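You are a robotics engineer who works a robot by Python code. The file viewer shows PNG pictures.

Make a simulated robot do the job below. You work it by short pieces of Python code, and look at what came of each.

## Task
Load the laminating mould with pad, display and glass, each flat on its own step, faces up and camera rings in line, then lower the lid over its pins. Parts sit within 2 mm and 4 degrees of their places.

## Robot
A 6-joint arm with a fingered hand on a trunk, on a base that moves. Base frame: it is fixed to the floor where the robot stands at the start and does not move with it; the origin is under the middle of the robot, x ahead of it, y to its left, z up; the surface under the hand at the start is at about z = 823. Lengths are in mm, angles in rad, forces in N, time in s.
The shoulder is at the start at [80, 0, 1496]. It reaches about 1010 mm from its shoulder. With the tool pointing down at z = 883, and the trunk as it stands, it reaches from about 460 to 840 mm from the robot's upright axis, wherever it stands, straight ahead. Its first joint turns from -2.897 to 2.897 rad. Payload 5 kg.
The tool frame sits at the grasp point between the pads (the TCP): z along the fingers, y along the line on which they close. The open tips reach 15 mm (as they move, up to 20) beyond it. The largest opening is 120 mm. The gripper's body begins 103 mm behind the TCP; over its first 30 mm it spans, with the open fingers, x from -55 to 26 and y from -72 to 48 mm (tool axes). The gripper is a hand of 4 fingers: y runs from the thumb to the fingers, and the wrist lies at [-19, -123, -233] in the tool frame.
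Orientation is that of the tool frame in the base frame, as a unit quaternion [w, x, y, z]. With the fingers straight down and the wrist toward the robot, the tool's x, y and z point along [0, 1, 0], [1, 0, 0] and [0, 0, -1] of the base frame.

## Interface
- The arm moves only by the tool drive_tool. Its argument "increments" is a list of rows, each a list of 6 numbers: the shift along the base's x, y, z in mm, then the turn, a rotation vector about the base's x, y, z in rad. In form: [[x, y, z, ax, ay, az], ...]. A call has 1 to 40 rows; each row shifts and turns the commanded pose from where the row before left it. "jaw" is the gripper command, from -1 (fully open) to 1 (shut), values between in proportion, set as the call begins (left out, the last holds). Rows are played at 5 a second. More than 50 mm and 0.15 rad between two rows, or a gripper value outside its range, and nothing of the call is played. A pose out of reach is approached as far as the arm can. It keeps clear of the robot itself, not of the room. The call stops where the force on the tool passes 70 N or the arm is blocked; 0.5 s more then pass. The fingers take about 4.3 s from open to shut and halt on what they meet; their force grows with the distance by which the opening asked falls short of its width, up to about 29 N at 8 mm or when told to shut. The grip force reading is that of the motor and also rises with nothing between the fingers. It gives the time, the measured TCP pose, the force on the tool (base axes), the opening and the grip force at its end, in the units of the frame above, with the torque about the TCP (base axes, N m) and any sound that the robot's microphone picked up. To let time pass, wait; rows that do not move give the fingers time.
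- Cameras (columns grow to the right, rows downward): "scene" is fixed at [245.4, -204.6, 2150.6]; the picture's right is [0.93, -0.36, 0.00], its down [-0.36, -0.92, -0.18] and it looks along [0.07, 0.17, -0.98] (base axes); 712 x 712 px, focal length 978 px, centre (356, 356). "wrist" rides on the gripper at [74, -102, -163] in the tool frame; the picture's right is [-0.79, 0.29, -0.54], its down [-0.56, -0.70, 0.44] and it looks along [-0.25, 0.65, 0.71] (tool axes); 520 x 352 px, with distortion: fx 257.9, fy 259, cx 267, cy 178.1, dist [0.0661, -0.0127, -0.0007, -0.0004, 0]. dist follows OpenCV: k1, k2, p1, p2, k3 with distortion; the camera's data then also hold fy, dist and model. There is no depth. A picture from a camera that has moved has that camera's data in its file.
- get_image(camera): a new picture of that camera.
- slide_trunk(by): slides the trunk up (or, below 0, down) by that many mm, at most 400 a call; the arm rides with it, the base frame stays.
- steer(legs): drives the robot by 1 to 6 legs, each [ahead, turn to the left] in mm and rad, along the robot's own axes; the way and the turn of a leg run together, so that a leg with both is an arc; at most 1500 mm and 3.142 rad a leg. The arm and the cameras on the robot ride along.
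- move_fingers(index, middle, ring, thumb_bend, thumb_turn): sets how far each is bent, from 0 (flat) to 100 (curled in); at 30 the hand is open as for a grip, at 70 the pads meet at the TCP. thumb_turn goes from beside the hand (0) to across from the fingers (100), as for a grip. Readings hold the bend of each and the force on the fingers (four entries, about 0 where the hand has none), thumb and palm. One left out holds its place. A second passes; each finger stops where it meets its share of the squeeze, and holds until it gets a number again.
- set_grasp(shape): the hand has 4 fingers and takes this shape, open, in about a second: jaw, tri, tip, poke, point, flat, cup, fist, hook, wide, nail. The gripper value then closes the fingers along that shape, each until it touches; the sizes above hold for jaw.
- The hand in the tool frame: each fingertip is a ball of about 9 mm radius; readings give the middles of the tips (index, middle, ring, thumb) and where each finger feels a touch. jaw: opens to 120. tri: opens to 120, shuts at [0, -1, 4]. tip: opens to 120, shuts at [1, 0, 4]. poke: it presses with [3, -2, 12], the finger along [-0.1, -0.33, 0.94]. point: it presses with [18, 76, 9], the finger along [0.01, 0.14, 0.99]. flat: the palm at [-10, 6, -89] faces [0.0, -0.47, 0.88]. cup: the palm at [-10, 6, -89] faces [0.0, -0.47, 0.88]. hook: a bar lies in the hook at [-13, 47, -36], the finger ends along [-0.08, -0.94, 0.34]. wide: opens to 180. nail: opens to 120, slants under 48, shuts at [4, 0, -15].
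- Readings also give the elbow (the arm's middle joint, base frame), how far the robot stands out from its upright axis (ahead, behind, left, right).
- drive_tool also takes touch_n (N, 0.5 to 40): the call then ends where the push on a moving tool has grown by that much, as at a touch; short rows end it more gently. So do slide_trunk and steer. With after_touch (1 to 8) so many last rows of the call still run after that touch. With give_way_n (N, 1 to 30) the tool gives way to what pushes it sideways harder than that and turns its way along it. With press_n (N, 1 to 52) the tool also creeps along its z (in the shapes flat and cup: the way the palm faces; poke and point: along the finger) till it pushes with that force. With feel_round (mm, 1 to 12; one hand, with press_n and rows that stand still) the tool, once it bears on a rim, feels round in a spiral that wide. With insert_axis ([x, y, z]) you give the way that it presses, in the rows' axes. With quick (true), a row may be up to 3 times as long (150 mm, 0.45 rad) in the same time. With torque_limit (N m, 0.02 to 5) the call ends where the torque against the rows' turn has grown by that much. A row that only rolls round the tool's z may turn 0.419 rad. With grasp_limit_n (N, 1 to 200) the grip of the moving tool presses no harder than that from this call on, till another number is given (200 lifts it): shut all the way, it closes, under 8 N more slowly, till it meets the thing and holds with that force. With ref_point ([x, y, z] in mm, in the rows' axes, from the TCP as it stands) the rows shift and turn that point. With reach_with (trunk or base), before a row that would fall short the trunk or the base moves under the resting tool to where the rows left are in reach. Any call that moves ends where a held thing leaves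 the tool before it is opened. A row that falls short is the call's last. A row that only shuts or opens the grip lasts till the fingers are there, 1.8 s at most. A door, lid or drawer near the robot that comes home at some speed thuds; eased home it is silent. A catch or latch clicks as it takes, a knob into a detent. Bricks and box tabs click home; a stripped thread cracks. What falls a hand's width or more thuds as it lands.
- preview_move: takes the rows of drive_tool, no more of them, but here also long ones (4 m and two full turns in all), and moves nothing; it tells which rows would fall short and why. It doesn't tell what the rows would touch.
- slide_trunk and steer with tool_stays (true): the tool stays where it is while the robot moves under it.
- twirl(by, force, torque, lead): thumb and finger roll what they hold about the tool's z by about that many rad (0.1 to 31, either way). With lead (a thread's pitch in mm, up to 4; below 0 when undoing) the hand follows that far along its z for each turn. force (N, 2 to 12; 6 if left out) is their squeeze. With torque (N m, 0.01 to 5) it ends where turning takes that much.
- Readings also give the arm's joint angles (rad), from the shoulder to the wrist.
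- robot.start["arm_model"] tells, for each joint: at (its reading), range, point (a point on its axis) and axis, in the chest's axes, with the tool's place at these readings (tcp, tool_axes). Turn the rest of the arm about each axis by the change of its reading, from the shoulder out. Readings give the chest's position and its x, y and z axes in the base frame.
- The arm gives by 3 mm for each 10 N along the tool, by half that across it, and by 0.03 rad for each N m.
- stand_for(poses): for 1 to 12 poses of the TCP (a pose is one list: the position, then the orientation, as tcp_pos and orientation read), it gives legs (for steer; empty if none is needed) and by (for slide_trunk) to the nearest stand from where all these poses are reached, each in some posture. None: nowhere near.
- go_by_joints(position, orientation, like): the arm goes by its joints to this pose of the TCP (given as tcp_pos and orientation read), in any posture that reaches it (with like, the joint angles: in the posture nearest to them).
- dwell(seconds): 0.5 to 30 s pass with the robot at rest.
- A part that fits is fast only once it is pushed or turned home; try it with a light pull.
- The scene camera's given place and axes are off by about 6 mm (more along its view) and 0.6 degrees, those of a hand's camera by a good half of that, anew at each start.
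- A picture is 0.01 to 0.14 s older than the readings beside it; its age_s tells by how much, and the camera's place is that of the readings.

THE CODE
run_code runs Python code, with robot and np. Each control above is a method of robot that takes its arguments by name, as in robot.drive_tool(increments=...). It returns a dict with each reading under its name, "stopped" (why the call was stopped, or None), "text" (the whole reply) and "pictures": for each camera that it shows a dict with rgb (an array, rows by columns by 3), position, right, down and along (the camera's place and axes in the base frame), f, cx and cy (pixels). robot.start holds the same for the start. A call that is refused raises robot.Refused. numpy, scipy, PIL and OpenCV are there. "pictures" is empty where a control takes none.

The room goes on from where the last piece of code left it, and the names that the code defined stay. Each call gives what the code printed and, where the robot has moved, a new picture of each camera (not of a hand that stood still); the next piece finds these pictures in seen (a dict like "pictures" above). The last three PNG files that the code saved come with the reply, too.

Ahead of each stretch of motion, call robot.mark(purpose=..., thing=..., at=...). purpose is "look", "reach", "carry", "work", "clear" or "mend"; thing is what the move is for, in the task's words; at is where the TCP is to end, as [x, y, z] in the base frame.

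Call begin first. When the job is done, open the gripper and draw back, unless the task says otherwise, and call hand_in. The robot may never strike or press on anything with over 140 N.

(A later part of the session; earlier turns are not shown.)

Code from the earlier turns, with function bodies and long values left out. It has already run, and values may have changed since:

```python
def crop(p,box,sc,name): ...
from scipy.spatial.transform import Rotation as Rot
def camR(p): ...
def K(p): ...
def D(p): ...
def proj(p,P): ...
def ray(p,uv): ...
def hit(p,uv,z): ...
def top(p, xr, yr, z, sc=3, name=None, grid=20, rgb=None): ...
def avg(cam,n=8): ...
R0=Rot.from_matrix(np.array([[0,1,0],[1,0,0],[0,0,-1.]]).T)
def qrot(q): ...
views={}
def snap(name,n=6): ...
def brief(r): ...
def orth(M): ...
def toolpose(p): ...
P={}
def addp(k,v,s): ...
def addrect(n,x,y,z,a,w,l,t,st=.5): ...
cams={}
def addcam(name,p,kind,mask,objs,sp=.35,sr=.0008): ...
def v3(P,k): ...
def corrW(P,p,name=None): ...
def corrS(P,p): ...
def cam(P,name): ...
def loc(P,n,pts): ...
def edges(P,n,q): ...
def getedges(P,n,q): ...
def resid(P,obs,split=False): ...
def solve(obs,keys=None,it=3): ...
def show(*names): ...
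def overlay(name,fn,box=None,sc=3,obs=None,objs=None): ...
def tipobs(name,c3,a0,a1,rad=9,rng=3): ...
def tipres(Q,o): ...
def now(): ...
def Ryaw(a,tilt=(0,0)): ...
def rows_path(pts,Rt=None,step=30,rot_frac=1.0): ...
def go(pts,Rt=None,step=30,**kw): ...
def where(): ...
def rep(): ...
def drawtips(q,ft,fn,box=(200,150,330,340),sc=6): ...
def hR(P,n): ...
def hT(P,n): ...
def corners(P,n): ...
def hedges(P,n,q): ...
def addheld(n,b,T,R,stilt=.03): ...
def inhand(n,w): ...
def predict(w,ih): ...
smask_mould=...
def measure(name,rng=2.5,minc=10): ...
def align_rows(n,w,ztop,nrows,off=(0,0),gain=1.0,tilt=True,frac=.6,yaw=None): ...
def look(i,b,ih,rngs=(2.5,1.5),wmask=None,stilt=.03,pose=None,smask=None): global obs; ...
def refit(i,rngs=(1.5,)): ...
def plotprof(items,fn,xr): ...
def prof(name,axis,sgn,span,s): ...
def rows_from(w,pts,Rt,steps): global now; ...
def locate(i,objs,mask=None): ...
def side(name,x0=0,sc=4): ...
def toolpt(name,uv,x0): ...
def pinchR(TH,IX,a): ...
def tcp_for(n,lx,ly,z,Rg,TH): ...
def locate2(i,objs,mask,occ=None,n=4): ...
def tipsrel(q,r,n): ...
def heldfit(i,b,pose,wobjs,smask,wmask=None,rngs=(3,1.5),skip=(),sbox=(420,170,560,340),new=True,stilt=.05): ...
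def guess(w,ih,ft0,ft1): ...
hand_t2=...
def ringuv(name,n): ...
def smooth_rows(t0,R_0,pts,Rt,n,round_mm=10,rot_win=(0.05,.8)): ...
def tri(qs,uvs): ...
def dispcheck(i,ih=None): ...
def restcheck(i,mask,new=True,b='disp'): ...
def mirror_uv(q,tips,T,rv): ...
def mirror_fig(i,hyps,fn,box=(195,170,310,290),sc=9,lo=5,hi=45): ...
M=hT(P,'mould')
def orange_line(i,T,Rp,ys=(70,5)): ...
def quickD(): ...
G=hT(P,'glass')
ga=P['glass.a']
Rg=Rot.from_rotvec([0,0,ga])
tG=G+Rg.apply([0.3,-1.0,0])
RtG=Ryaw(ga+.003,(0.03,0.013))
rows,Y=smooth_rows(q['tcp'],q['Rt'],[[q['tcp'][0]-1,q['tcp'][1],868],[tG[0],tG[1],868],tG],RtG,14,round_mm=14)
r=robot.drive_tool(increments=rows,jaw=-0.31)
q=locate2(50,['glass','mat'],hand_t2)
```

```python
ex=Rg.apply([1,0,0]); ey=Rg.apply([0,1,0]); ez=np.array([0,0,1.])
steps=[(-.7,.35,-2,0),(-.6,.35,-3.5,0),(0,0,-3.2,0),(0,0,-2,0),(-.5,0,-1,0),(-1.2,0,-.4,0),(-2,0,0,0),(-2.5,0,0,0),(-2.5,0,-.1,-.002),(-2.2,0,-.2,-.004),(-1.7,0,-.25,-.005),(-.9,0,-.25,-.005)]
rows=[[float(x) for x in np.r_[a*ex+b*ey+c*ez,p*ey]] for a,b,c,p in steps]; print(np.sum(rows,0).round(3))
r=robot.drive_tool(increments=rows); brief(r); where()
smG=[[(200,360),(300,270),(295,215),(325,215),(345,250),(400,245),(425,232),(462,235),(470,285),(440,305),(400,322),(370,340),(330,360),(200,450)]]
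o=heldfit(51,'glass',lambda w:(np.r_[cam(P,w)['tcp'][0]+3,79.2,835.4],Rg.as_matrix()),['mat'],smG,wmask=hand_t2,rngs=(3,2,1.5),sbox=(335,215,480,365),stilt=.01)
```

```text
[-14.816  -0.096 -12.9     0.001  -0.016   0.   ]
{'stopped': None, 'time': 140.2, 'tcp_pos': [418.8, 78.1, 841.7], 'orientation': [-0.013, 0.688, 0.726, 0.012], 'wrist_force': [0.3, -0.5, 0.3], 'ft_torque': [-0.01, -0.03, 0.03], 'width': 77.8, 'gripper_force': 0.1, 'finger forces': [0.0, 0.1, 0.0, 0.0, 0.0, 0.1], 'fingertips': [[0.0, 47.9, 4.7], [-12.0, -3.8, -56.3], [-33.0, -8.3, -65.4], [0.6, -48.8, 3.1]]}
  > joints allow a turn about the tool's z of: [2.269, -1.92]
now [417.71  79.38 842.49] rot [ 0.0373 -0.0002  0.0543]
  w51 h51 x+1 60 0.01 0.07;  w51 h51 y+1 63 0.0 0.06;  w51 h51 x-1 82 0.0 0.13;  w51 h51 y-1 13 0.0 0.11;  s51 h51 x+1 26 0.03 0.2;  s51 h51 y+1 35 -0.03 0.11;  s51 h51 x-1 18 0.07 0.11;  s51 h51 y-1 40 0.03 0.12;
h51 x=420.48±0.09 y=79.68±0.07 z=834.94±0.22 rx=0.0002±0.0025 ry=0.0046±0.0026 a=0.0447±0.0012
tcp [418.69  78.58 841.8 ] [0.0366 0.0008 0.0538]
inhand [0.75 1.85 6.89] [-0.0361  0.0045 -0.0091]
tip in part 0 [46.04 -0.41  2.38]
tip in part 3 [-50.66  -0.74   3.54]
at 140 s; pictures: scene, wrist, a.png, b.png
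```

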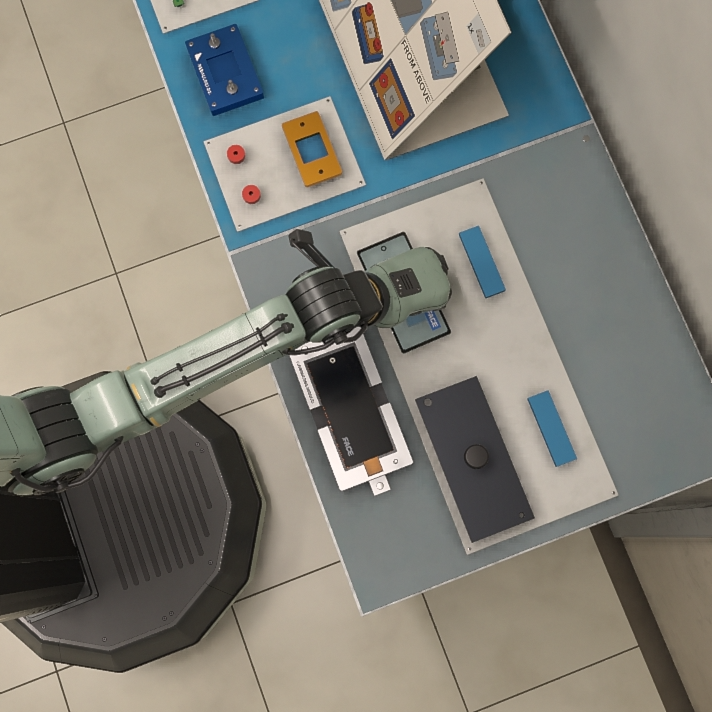

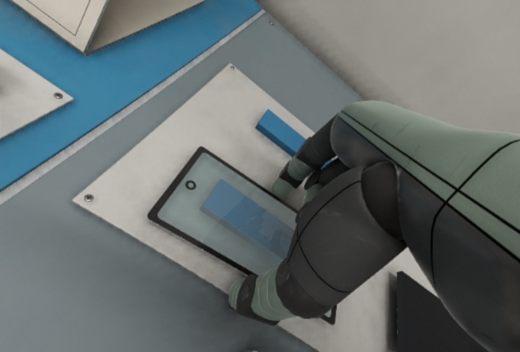

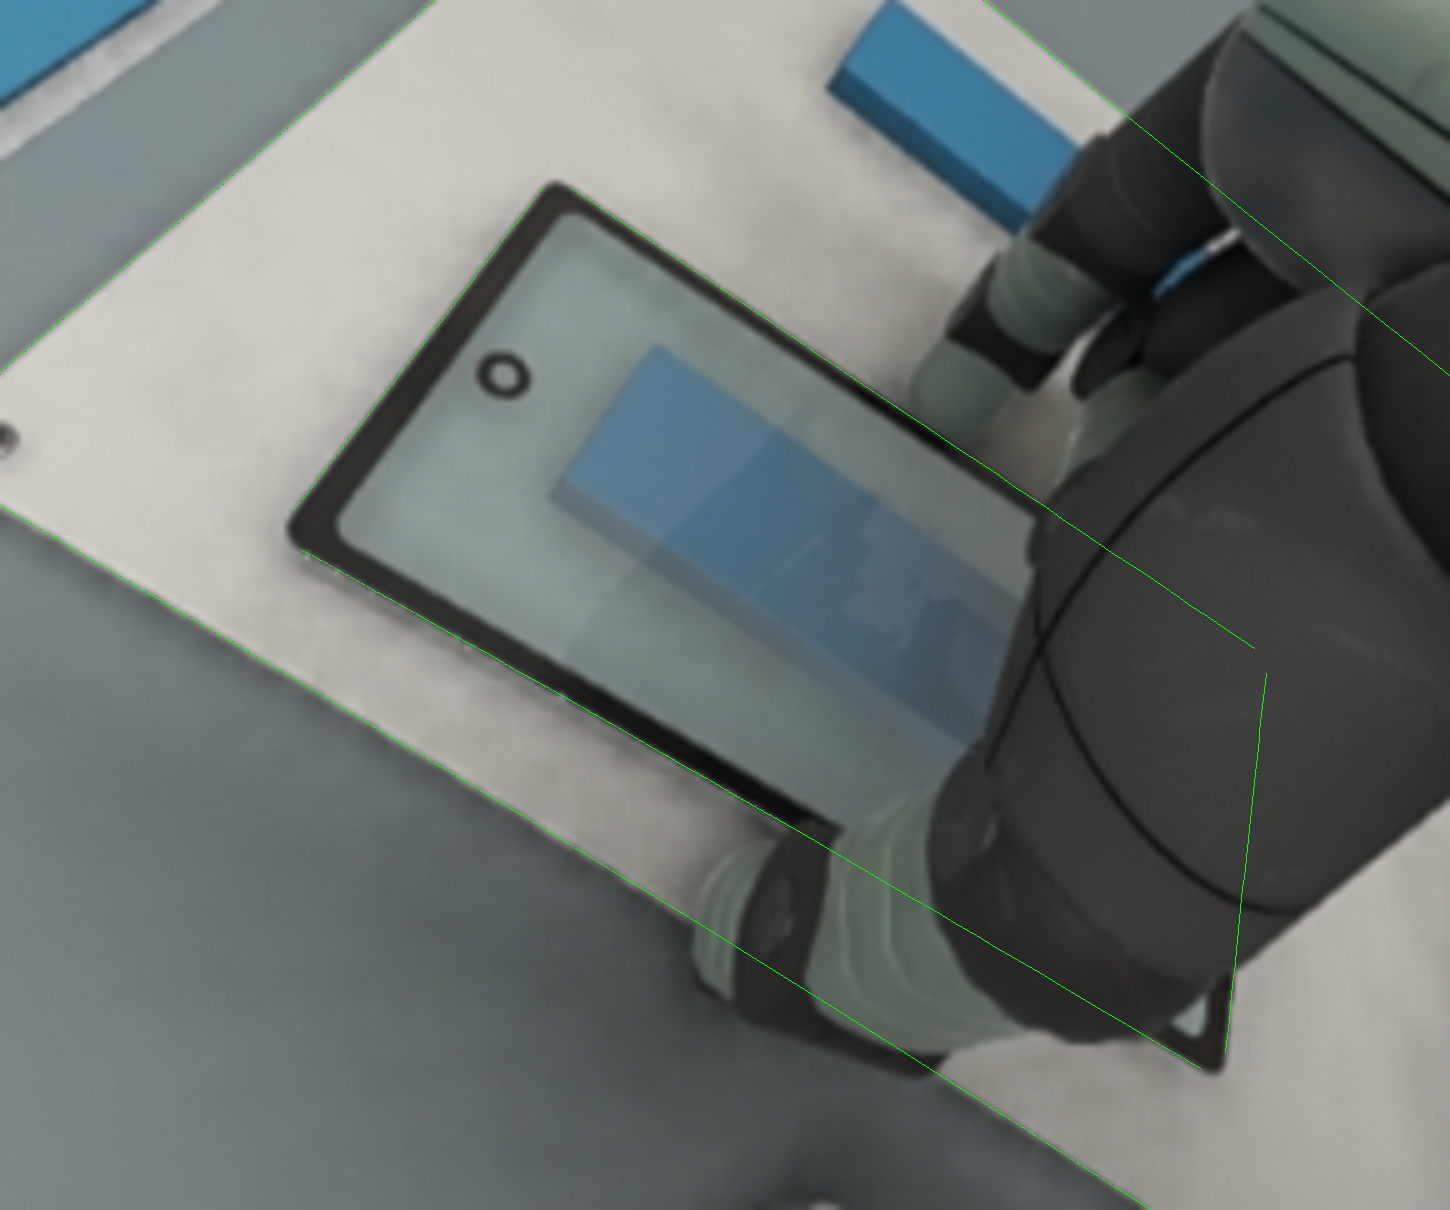

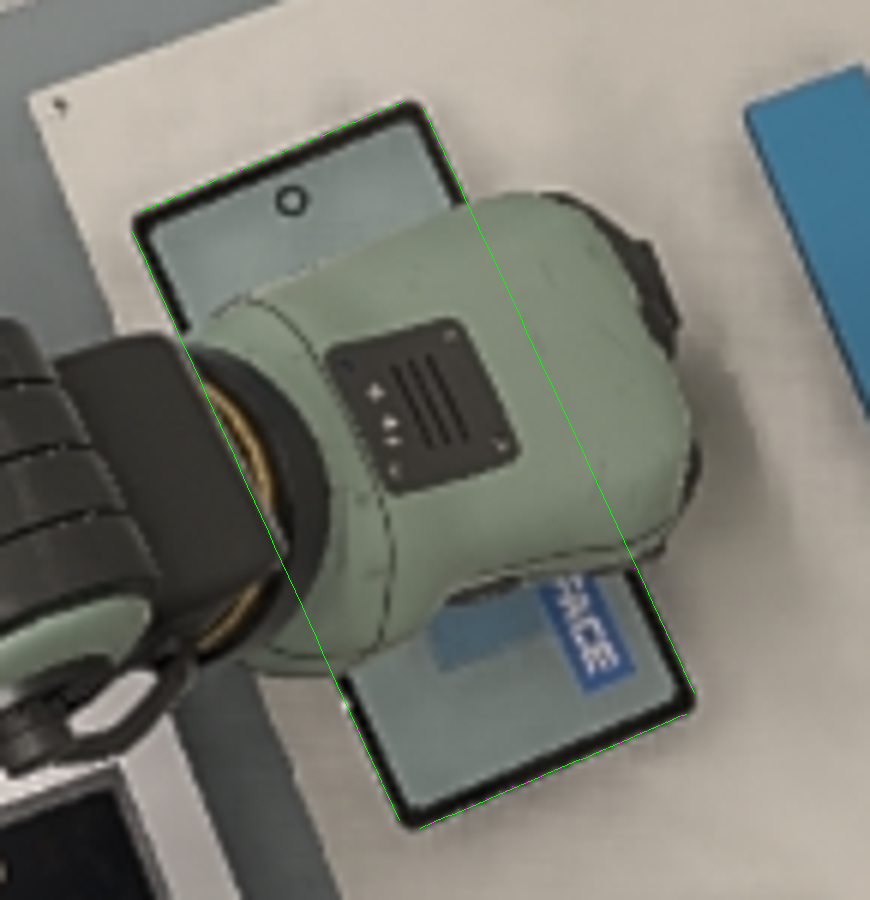

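```python
rows=[[float(x) for x in np.r_[(-.7*ex+.4*ey-1.9*ez)*f,(-.0165*ey-.004*ez)*f]] for f in (.4,.35,.25)]
r=robot.drive_tool(increments=rows,touch_n=2); brief(r); where()
def gfit(i,prev,stilt=.01,rngs=(2,1.5)):
    return heldfit(i,'glass',prev,['mat'],smG,wmask=hand_t2,rngs=rngs,sbox=(335,215,480,365),stilt=stilt)
o=gfit(52,(hT(P,'h51'),hR(P,'h51')))
q=cam(P,'w52'); print([(q['tcp']+q['Rt']@r['fingertips'][j]).round(2) for j in (0,3)])
```

```text
{'stopped': None, 'time': 141.0, 'tcp_pos': [417.0, 79.8, 840.3], 'orientation': [-0.006, 0.688, 0.726, 0.016], 'wrist_force': [-0.5, 0.5, 0.3], 'ft_torque': [0.02, 0.03, 0.03], 'width': 78.0, 'gripper_force': 0.0, 'finger forces': [0.3, 0.0, 0.1, 0.0, 0.1, 0.0], 'fingertips': [[0.0, 47.9, 4.7], [-12.0, -3.8, -56.3], [-33.0, -8.3, -65.4], [0.6, -48.8, 3.1]]}
  > joints allow a turn about the tool's z of: [2.269, -2.094]
now [416.76  79.5  838.51] rot [ 0.0299 -0.0119  0.0544]
  w52 h52 x+1 58 -0.01 0.07;  w52 h52 y+1 63 0.02 0.06;  w52 h52 x-1 84 -0.03 0.13;  w52 h52 y-1 14 0.02 0.11;  s52 h52 x+1 25 0.03 0.09;  s52 h52 y+1 34 -0.07 0.11;  s52 h52 x-1 19 0.02 0.08;  s52 h52 y-1 40 -0.01 0.11;
h52 x=419.70±0.09 y=79.67±0.07 z=835.16±0.22 rx=-0.0004±0.0025 ry=0.0071±0.0025 a=0.0473±0.0012
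tcp [417.48  79.31 839.74] [ 0.03   -0.012   0.0538]
inhand [0.1  2.18 4.61] [-0.0298  0.0198 -0.0066]
tip in part 0 [45.71  0.19  0.82]
tip in part 3 [-51.     0.13   0.51]
[array([465.36,  82.02, 835.66]), array([368.76,  77.39, 836.04])]
at 141 s; pictures: scene, wrist, a.png, b.png
```

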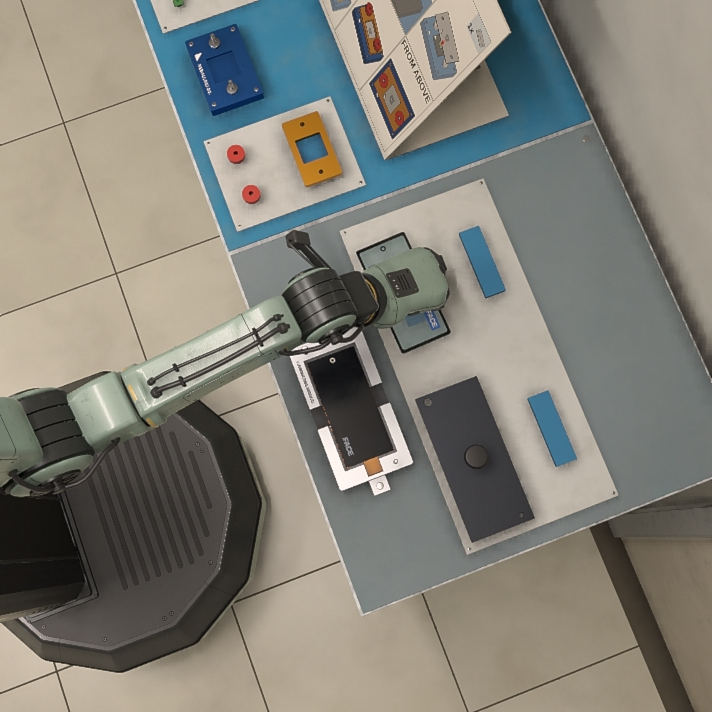

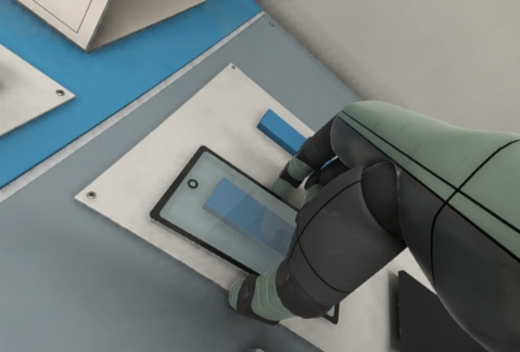

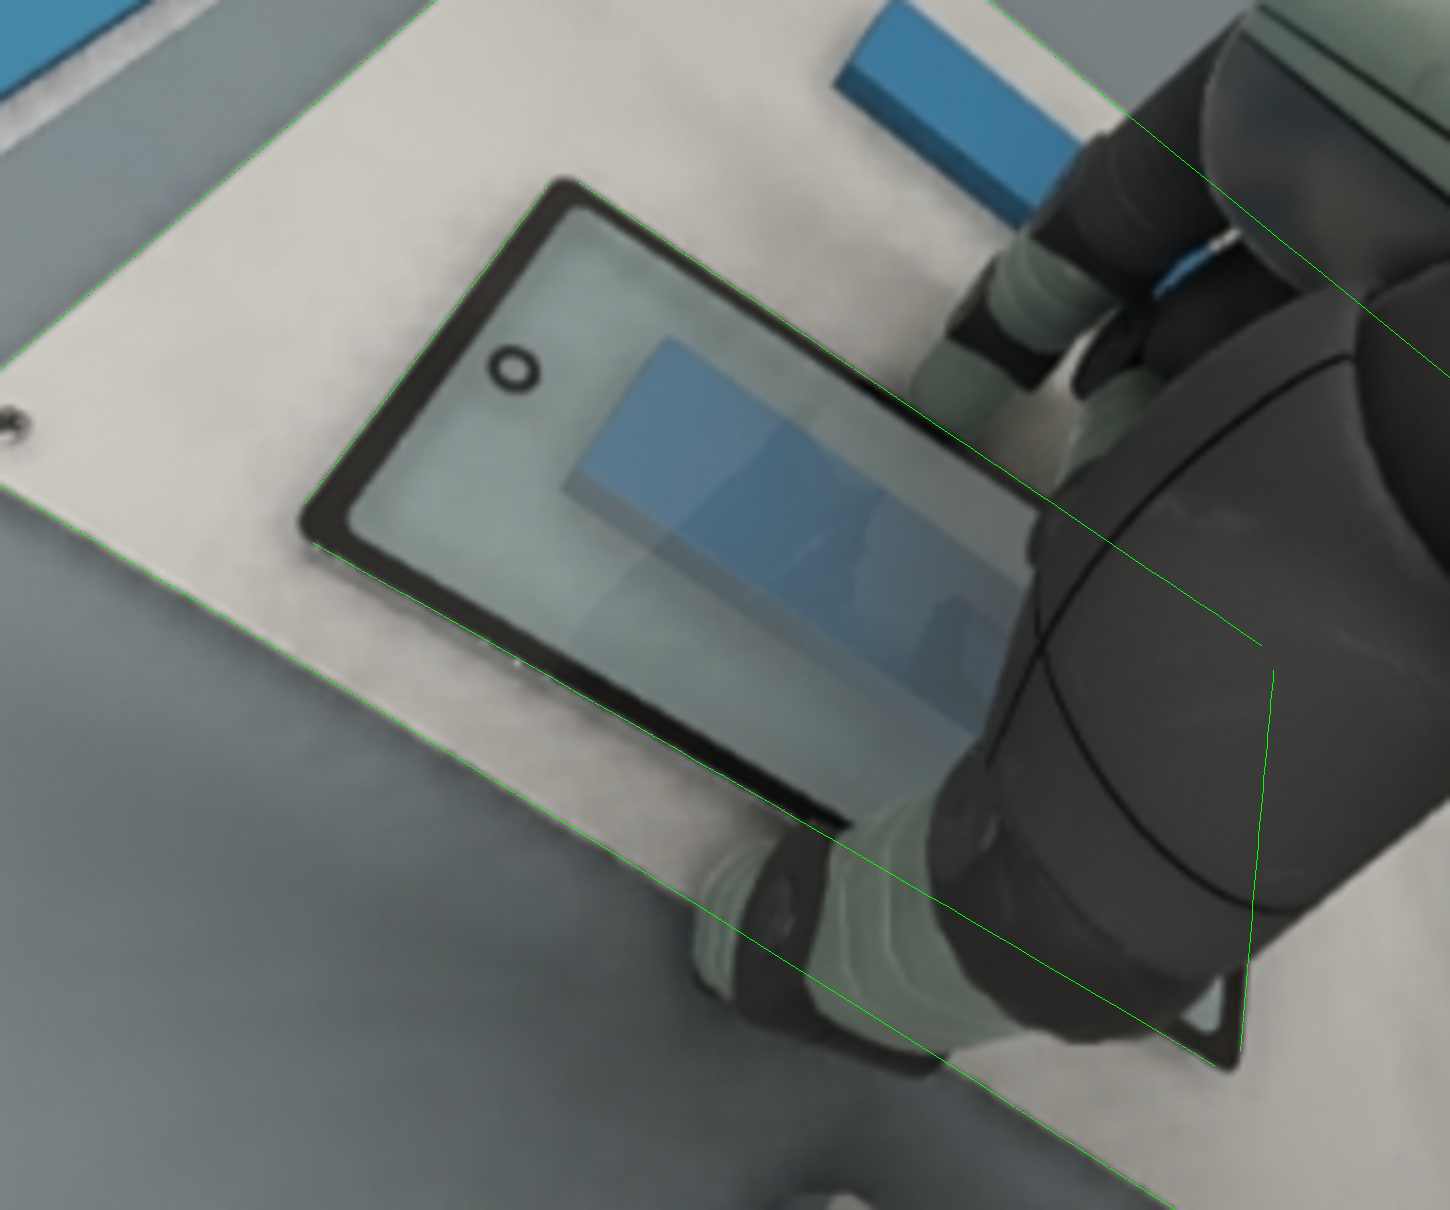

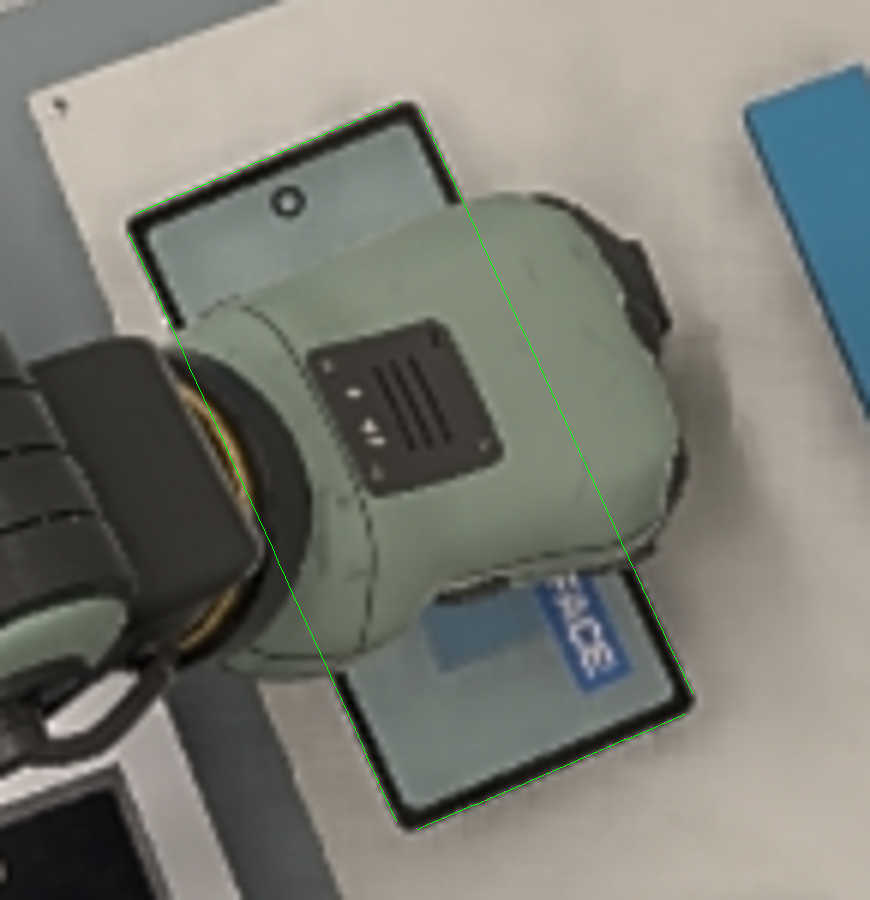

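```python
r=robot.drive_tool(increments=[[0,0,0,0,0,0]]*3,jaw=-0.125,grasp_limit_n=2.5); brief(r)
o=gfit(53,(hT(P,'h52')-2.5*ex,hR(P,'h52')),rngs=(3,1.5))
q=cam(P,'w53'); print([(q['tcp']+q['Rt']@r['fingertips'][j]).round(2) for j in (0,3)])
```

```text
{'stopped': None, 'time': 142.2, 'tcp_pos': [416.9, 79.8, 840.4], 'orientation': [-0.006, 0.688, 0.726, 0.016], 'wrist_force': [0.3, 0.0, 1.1], 'ft_torque': [0.03, -0.03, 0.02], 'width': 72.0, 'gripper_force': 2.8, 'finger forces': [2.4, 0.0, 0.0, 0.0, 2.1, 0.0], 'fingertips': [[-0.1, 45.0, 4.6], [-12.7, -3.4, -61.1], [-33.6, -8.4, -70.0], [0.7, -46.3, 3.6]]}
  > mean force: [-0.2, -0.01, 0.56]
  > touch: [[1.7, 41.3, 8.3], -, -, [-1.5, -40.7, 5.9]]
  > joints allow a turn about the tool's z of: [2.269, -2.094]
  w53 h53 x+1 59 -0.01 0.07;  w53 h53 y+1 63 0.0 0.07;  w53 h53 x-1 85 -0.01 0.15;  w53 h53 y-1 15 0.0 0.09;  s53 h53 x+1 26 0.03 0.15;  s53 h53 y+1 34 -0.12 0.11;  s53 h53 x-1 18 0.07 0.11;  s53 h53 y-1 40 0.02 0.12;
h53 x=418.56±0.09 y=79.51±0.07 z=835.18±0.22 rx=-0.0003±0.0025 ry=0.0068±0.0026 a=0.0497±0.0012
tcp [417.33  79.32 839.78] [ 0.0301 -0.0122  0.054 ]
inhand [-0.01  1.18  4.62] [-0.0298  0.0197 -0.0044]
tip in part 0 [43.81  0.09  0.89]
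tip in part 3 [-47.49   0.49   0.11]
[array([462.32,  81.77, 835.77]), array([371.1 ,  77.63, 835.61])]
at 142 s; pictures: scene, wrist, a.png, b.png
```

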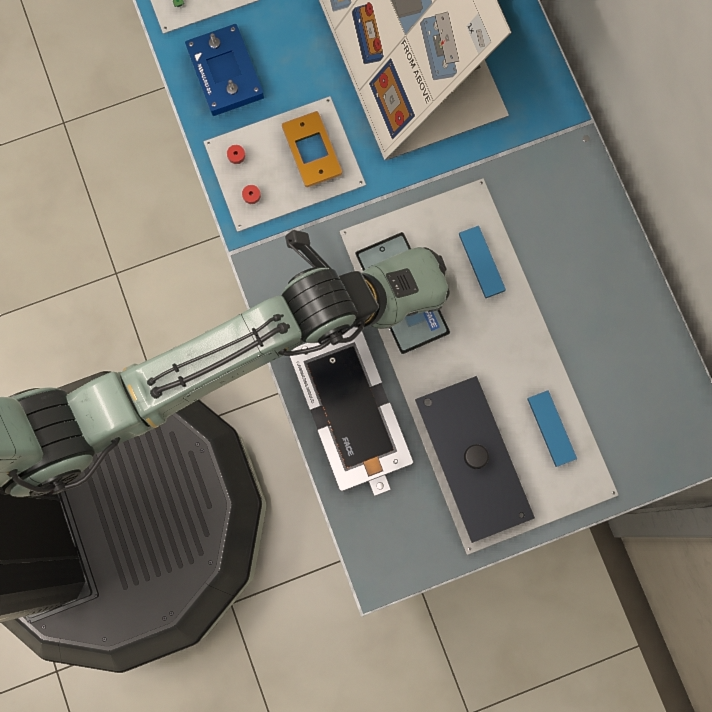

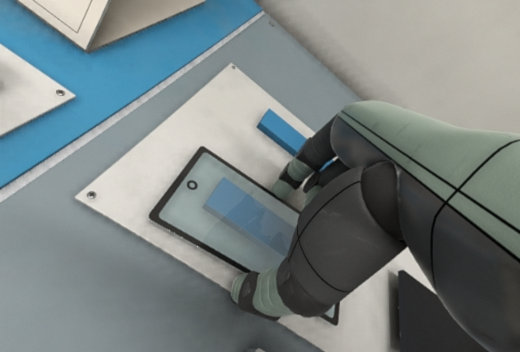

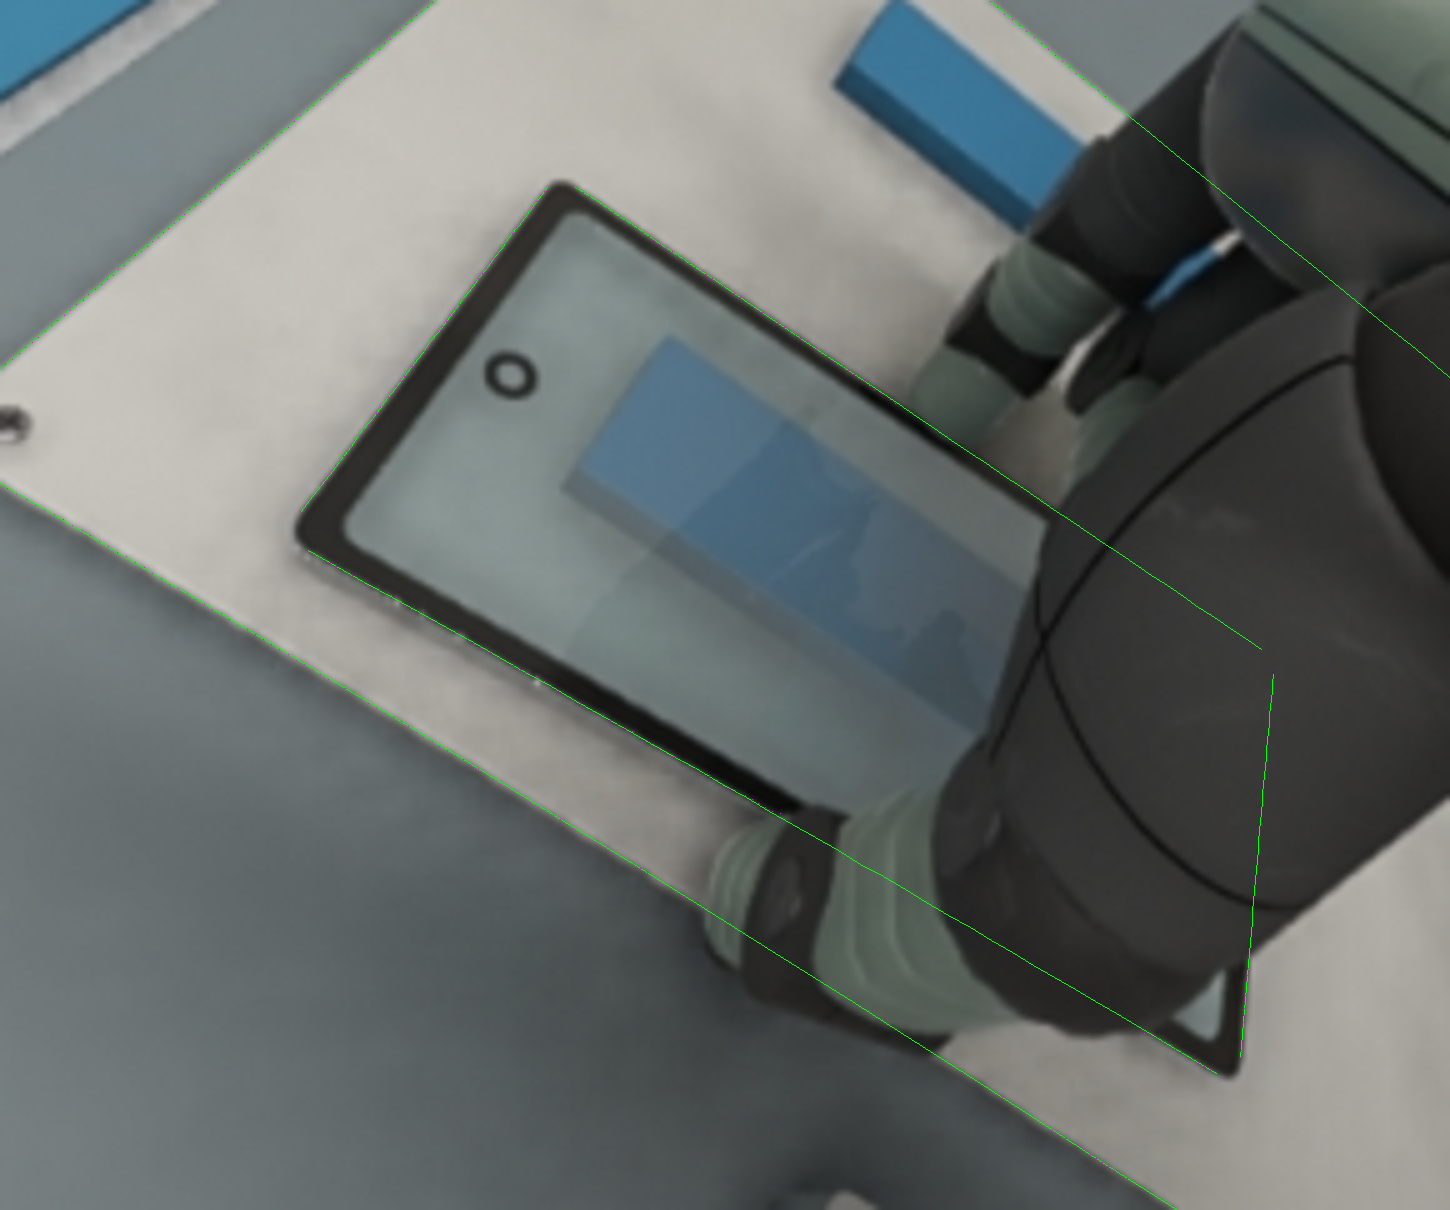

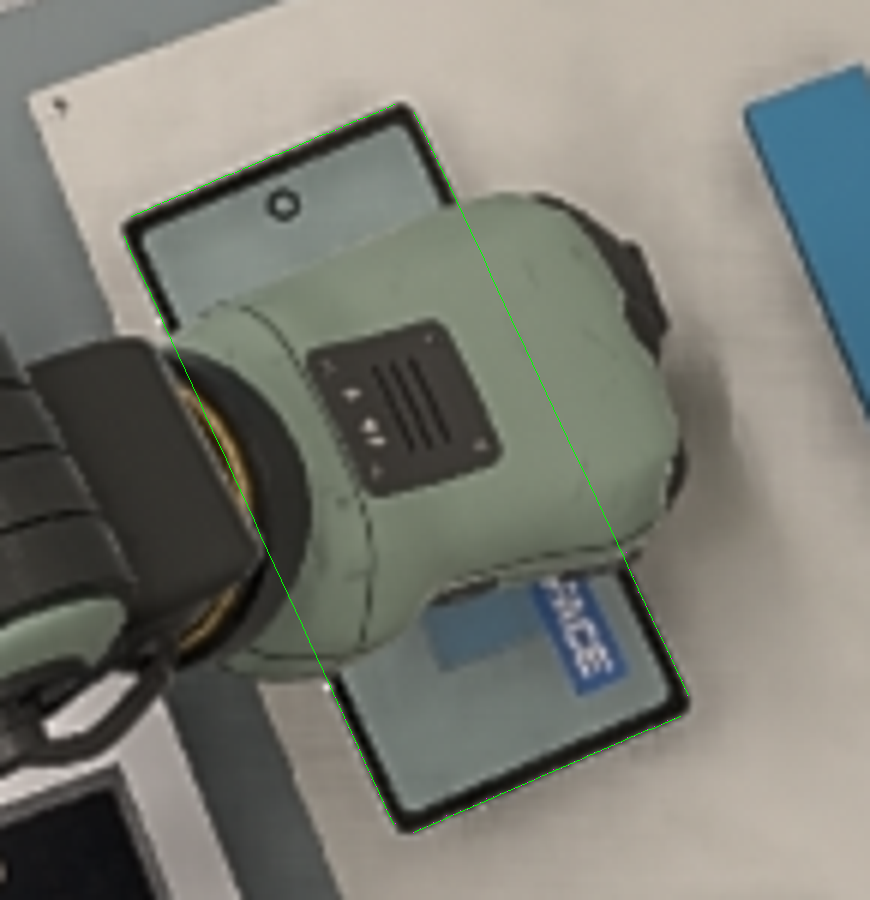

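```python
ihG=inhand('h53','w53')
robot.mark(purpose='carry',thing='glass',at=[293.0,-43.0,843.0])
r=robot.drive_tool(increments=[[0,0,z,0,0,0] for z in (.3,.4,.5,.7,1,1.3,1.3,.8)]); brief(r)
o=gfit(54,lambda w:predict(w,ihG),stilt=.04,rngs=(3,2,1.5))
```

```text
{'stopped': None, 'time': 144.1, 'tcp_pos': [416.9, 78.7, 845.3], 'orientation': [-0.005, 0.688, 0.726, 0.015], 'wrist_force': [0.7, -0.1, -1.2], 'ft_torque': [-0.03, 0.0, 0.03], 'width': 71.6, 'gripper_force': 2.7, 'finger forces': [2.0, 0.1, 0.0, 0.1, 1.9, 0.0], 'fingertips': [[-0.1, 45.0, 4.6], [-12.7, -3.4, -61.1], [-33.6, -8.4, -70.0], [0.1, -44.1, 3.9]]}
  > touch: [[0.2, 38.6, 5.3], -, -, [-0.9, -37.1, 3.7]]
  > joints allow a turn about the tool's z of: [2.269, -2.094]
  w54 h54 x+1 59 0.0 0.07;  w54 h54 y+1 63 0.0 0.06;  w54 h54 x-1 84 0.0 0.14;  w54 h54 y-1 14 0.0 0.1;  s54 h54 x+1 27 0.03 0.09;  s54 h54 y+1 37 -0.03 0.09;  s54 h54 x-1 18 0.07 0.06;  s54 h54 y-1 40 0.03 0.1;
h54 x=418.19±0.09 y=78.65±0.07 z=840.53±0.23 rx=0.0185±0.0025 ry=0.0076±0.0027 a=0.0498±0.0012
tcp [416.89  78.47 845.35] [ 0.0299 -0.0098  0.0538]
inhand [-0.03  1.25  4.83] [-0.0109  0.0172 -0.0042]
tip in part 0 [43.74  0.11  0.99]
tip in part 3 [-45.36  -0.06   0.15]
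at 144 s; pictures: scene, wrist, a.png, b.png
```

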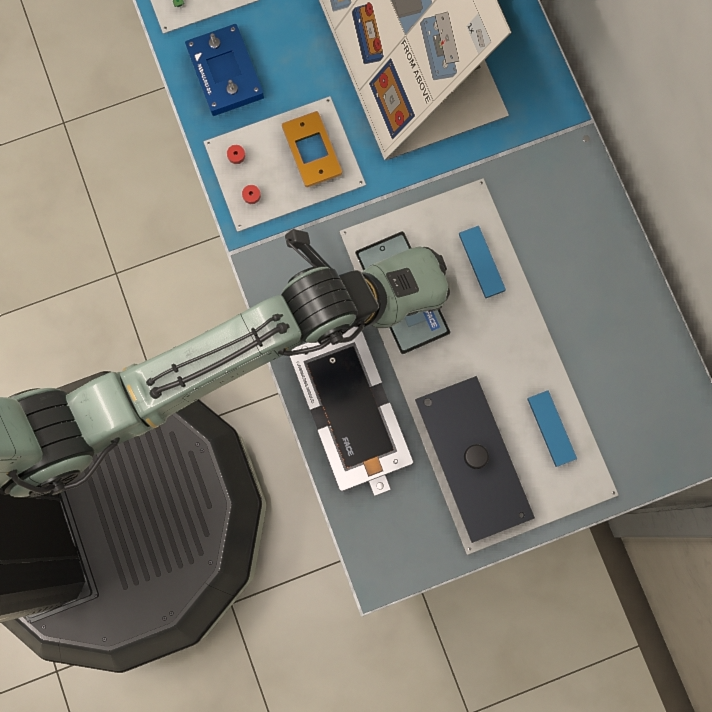

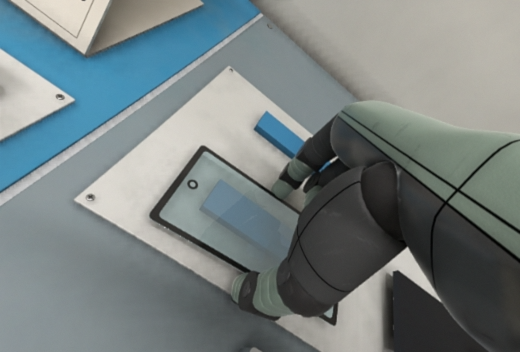

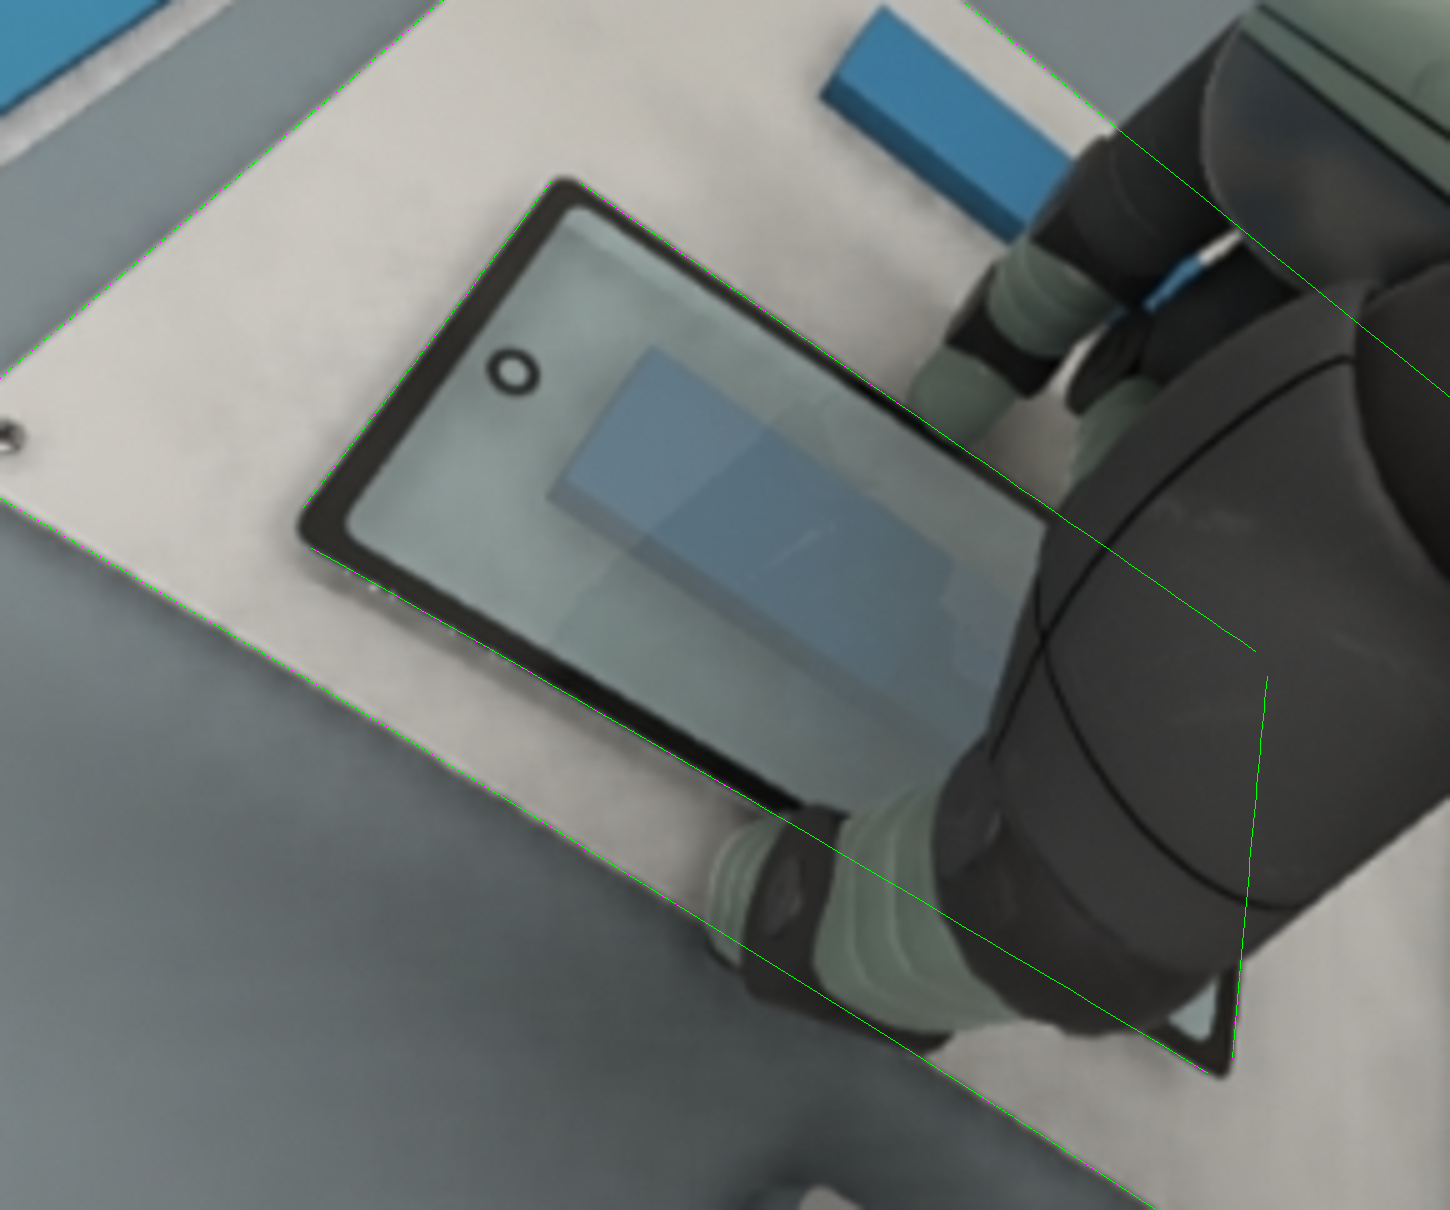

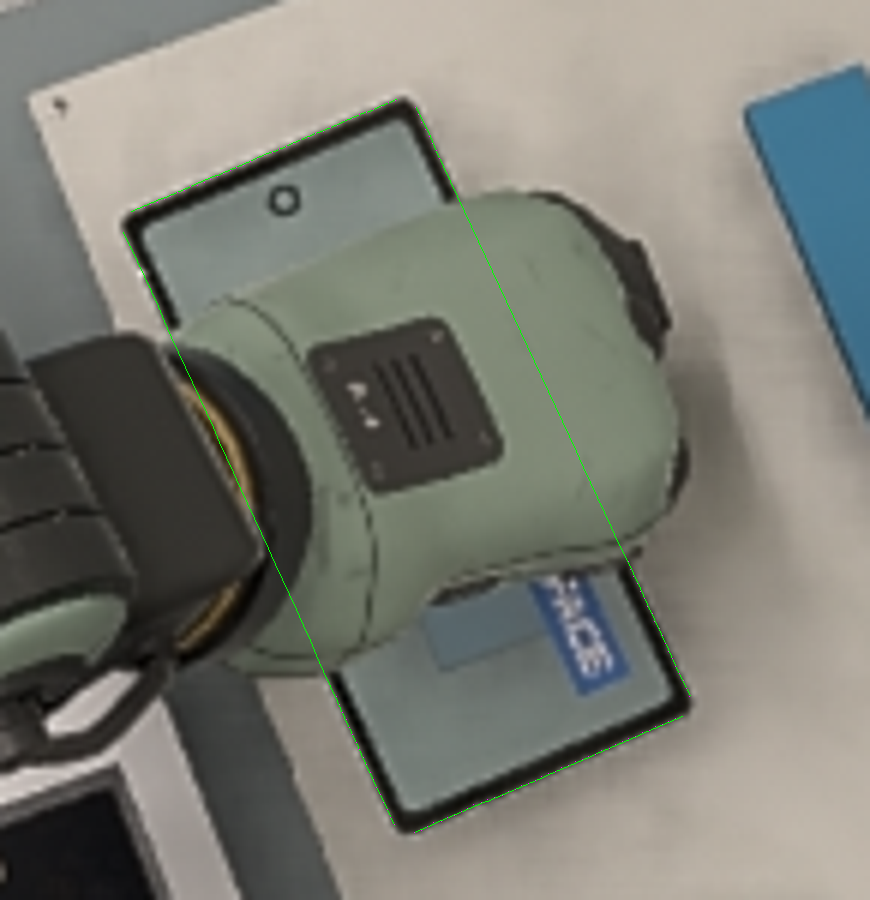

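```python
ihG=inhand('h54','w54')
Rpart=Rot.from_rotvec([0,0.006,P['mould.a']]).as_matrix(); RtD=Rpart@ihG[1].T
tD=np.array([P['mould.x']+.4,P['mould.y'],848.5])-RtD@ihG[0]
print(tD,Rot.from_matrix(RtD@R0.as_matrix().T).as_rotvec())
q=cam(P,'w54')
rows,Y=smooth_rows(q['tcp'],q['Rt'],[[q['tcp'][0],q['tcp'][1],868],[tD[0],tD[1],870],tD],RtD,20,round_mm=12)
r=robot.drive_tool(increments=rows); brief(r); where()
v=snap('55',4); i='55'
addcam('w55',v['W'],'W',hand_t2,['mould'],sp=.6,sr=.001); cams['w55']['occ']=['h55']; addheld('h55','glass',*predict('w55',ihG)); addcam('s55',v['S'],'S',smask_mould,['h55'])
for rng in (3,1.5):
    o=measure('w55',rng); solve(o,[k for k in P if k.startswith('w55.')],2); addheld('h55','glass',*predict('w55',ihG))
print(cam(P,'w55')['tcp'],hT(P,'h55')-M); show('h55')
overlay('w55','a.png',(80,110,380,352),5,o,objs=['h55','mould']); overlay('s55','b.png',(280,315,420,500),6)
```

```text
[292.90515059 -43.01459143 853.31675778] [ 0.01085907 -0.01123982  0.00259058]
{'stopped': None, 'time': 148.6, 'tcp_pos': [291.9, -44.7, 854.0], 'orientation': [0.002, 0.707, 0.707, 0.01], 'wrist_force': [0.2, 0.5, -0.5], 'ft_torque': [0.01, 0.01, 0.01], 'width': 71.6, 'gripper_force': 2.3, 'finger forces': [1.9, 0.1, 0.0, 0.0, 1.9, 0.0], 'fingertips': [[-0.1, 45.0, 4.6], [-12.7, -3.4, -61.1], [-33.6, -8.4, -70.0], [0.1, -44.1, 3.9]]}
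  > touch: [[-0.7, 38.3, 5.3], -, -, [-0.3, -37.5, 4.4]]
  > joints allow a turn about the tool's z of: [2.094, -2.094]
now [292.07 -42.23 853.  ] rot [ 0.0097 -0.0164  0.0029]
[292.82374942 -42.56714578 853.14261176] [ 0.34401284  0.44317298 10.23178766]
h55 x=294.16±0.00 y=-42.55±0.00 z=848.33±0.00 rx=-0.0010±0.0000 ry=0.0007±0.0000 a=-0.0012±0.0000
at 149 s; pictures: scene, wrist, a.png, b.png
```

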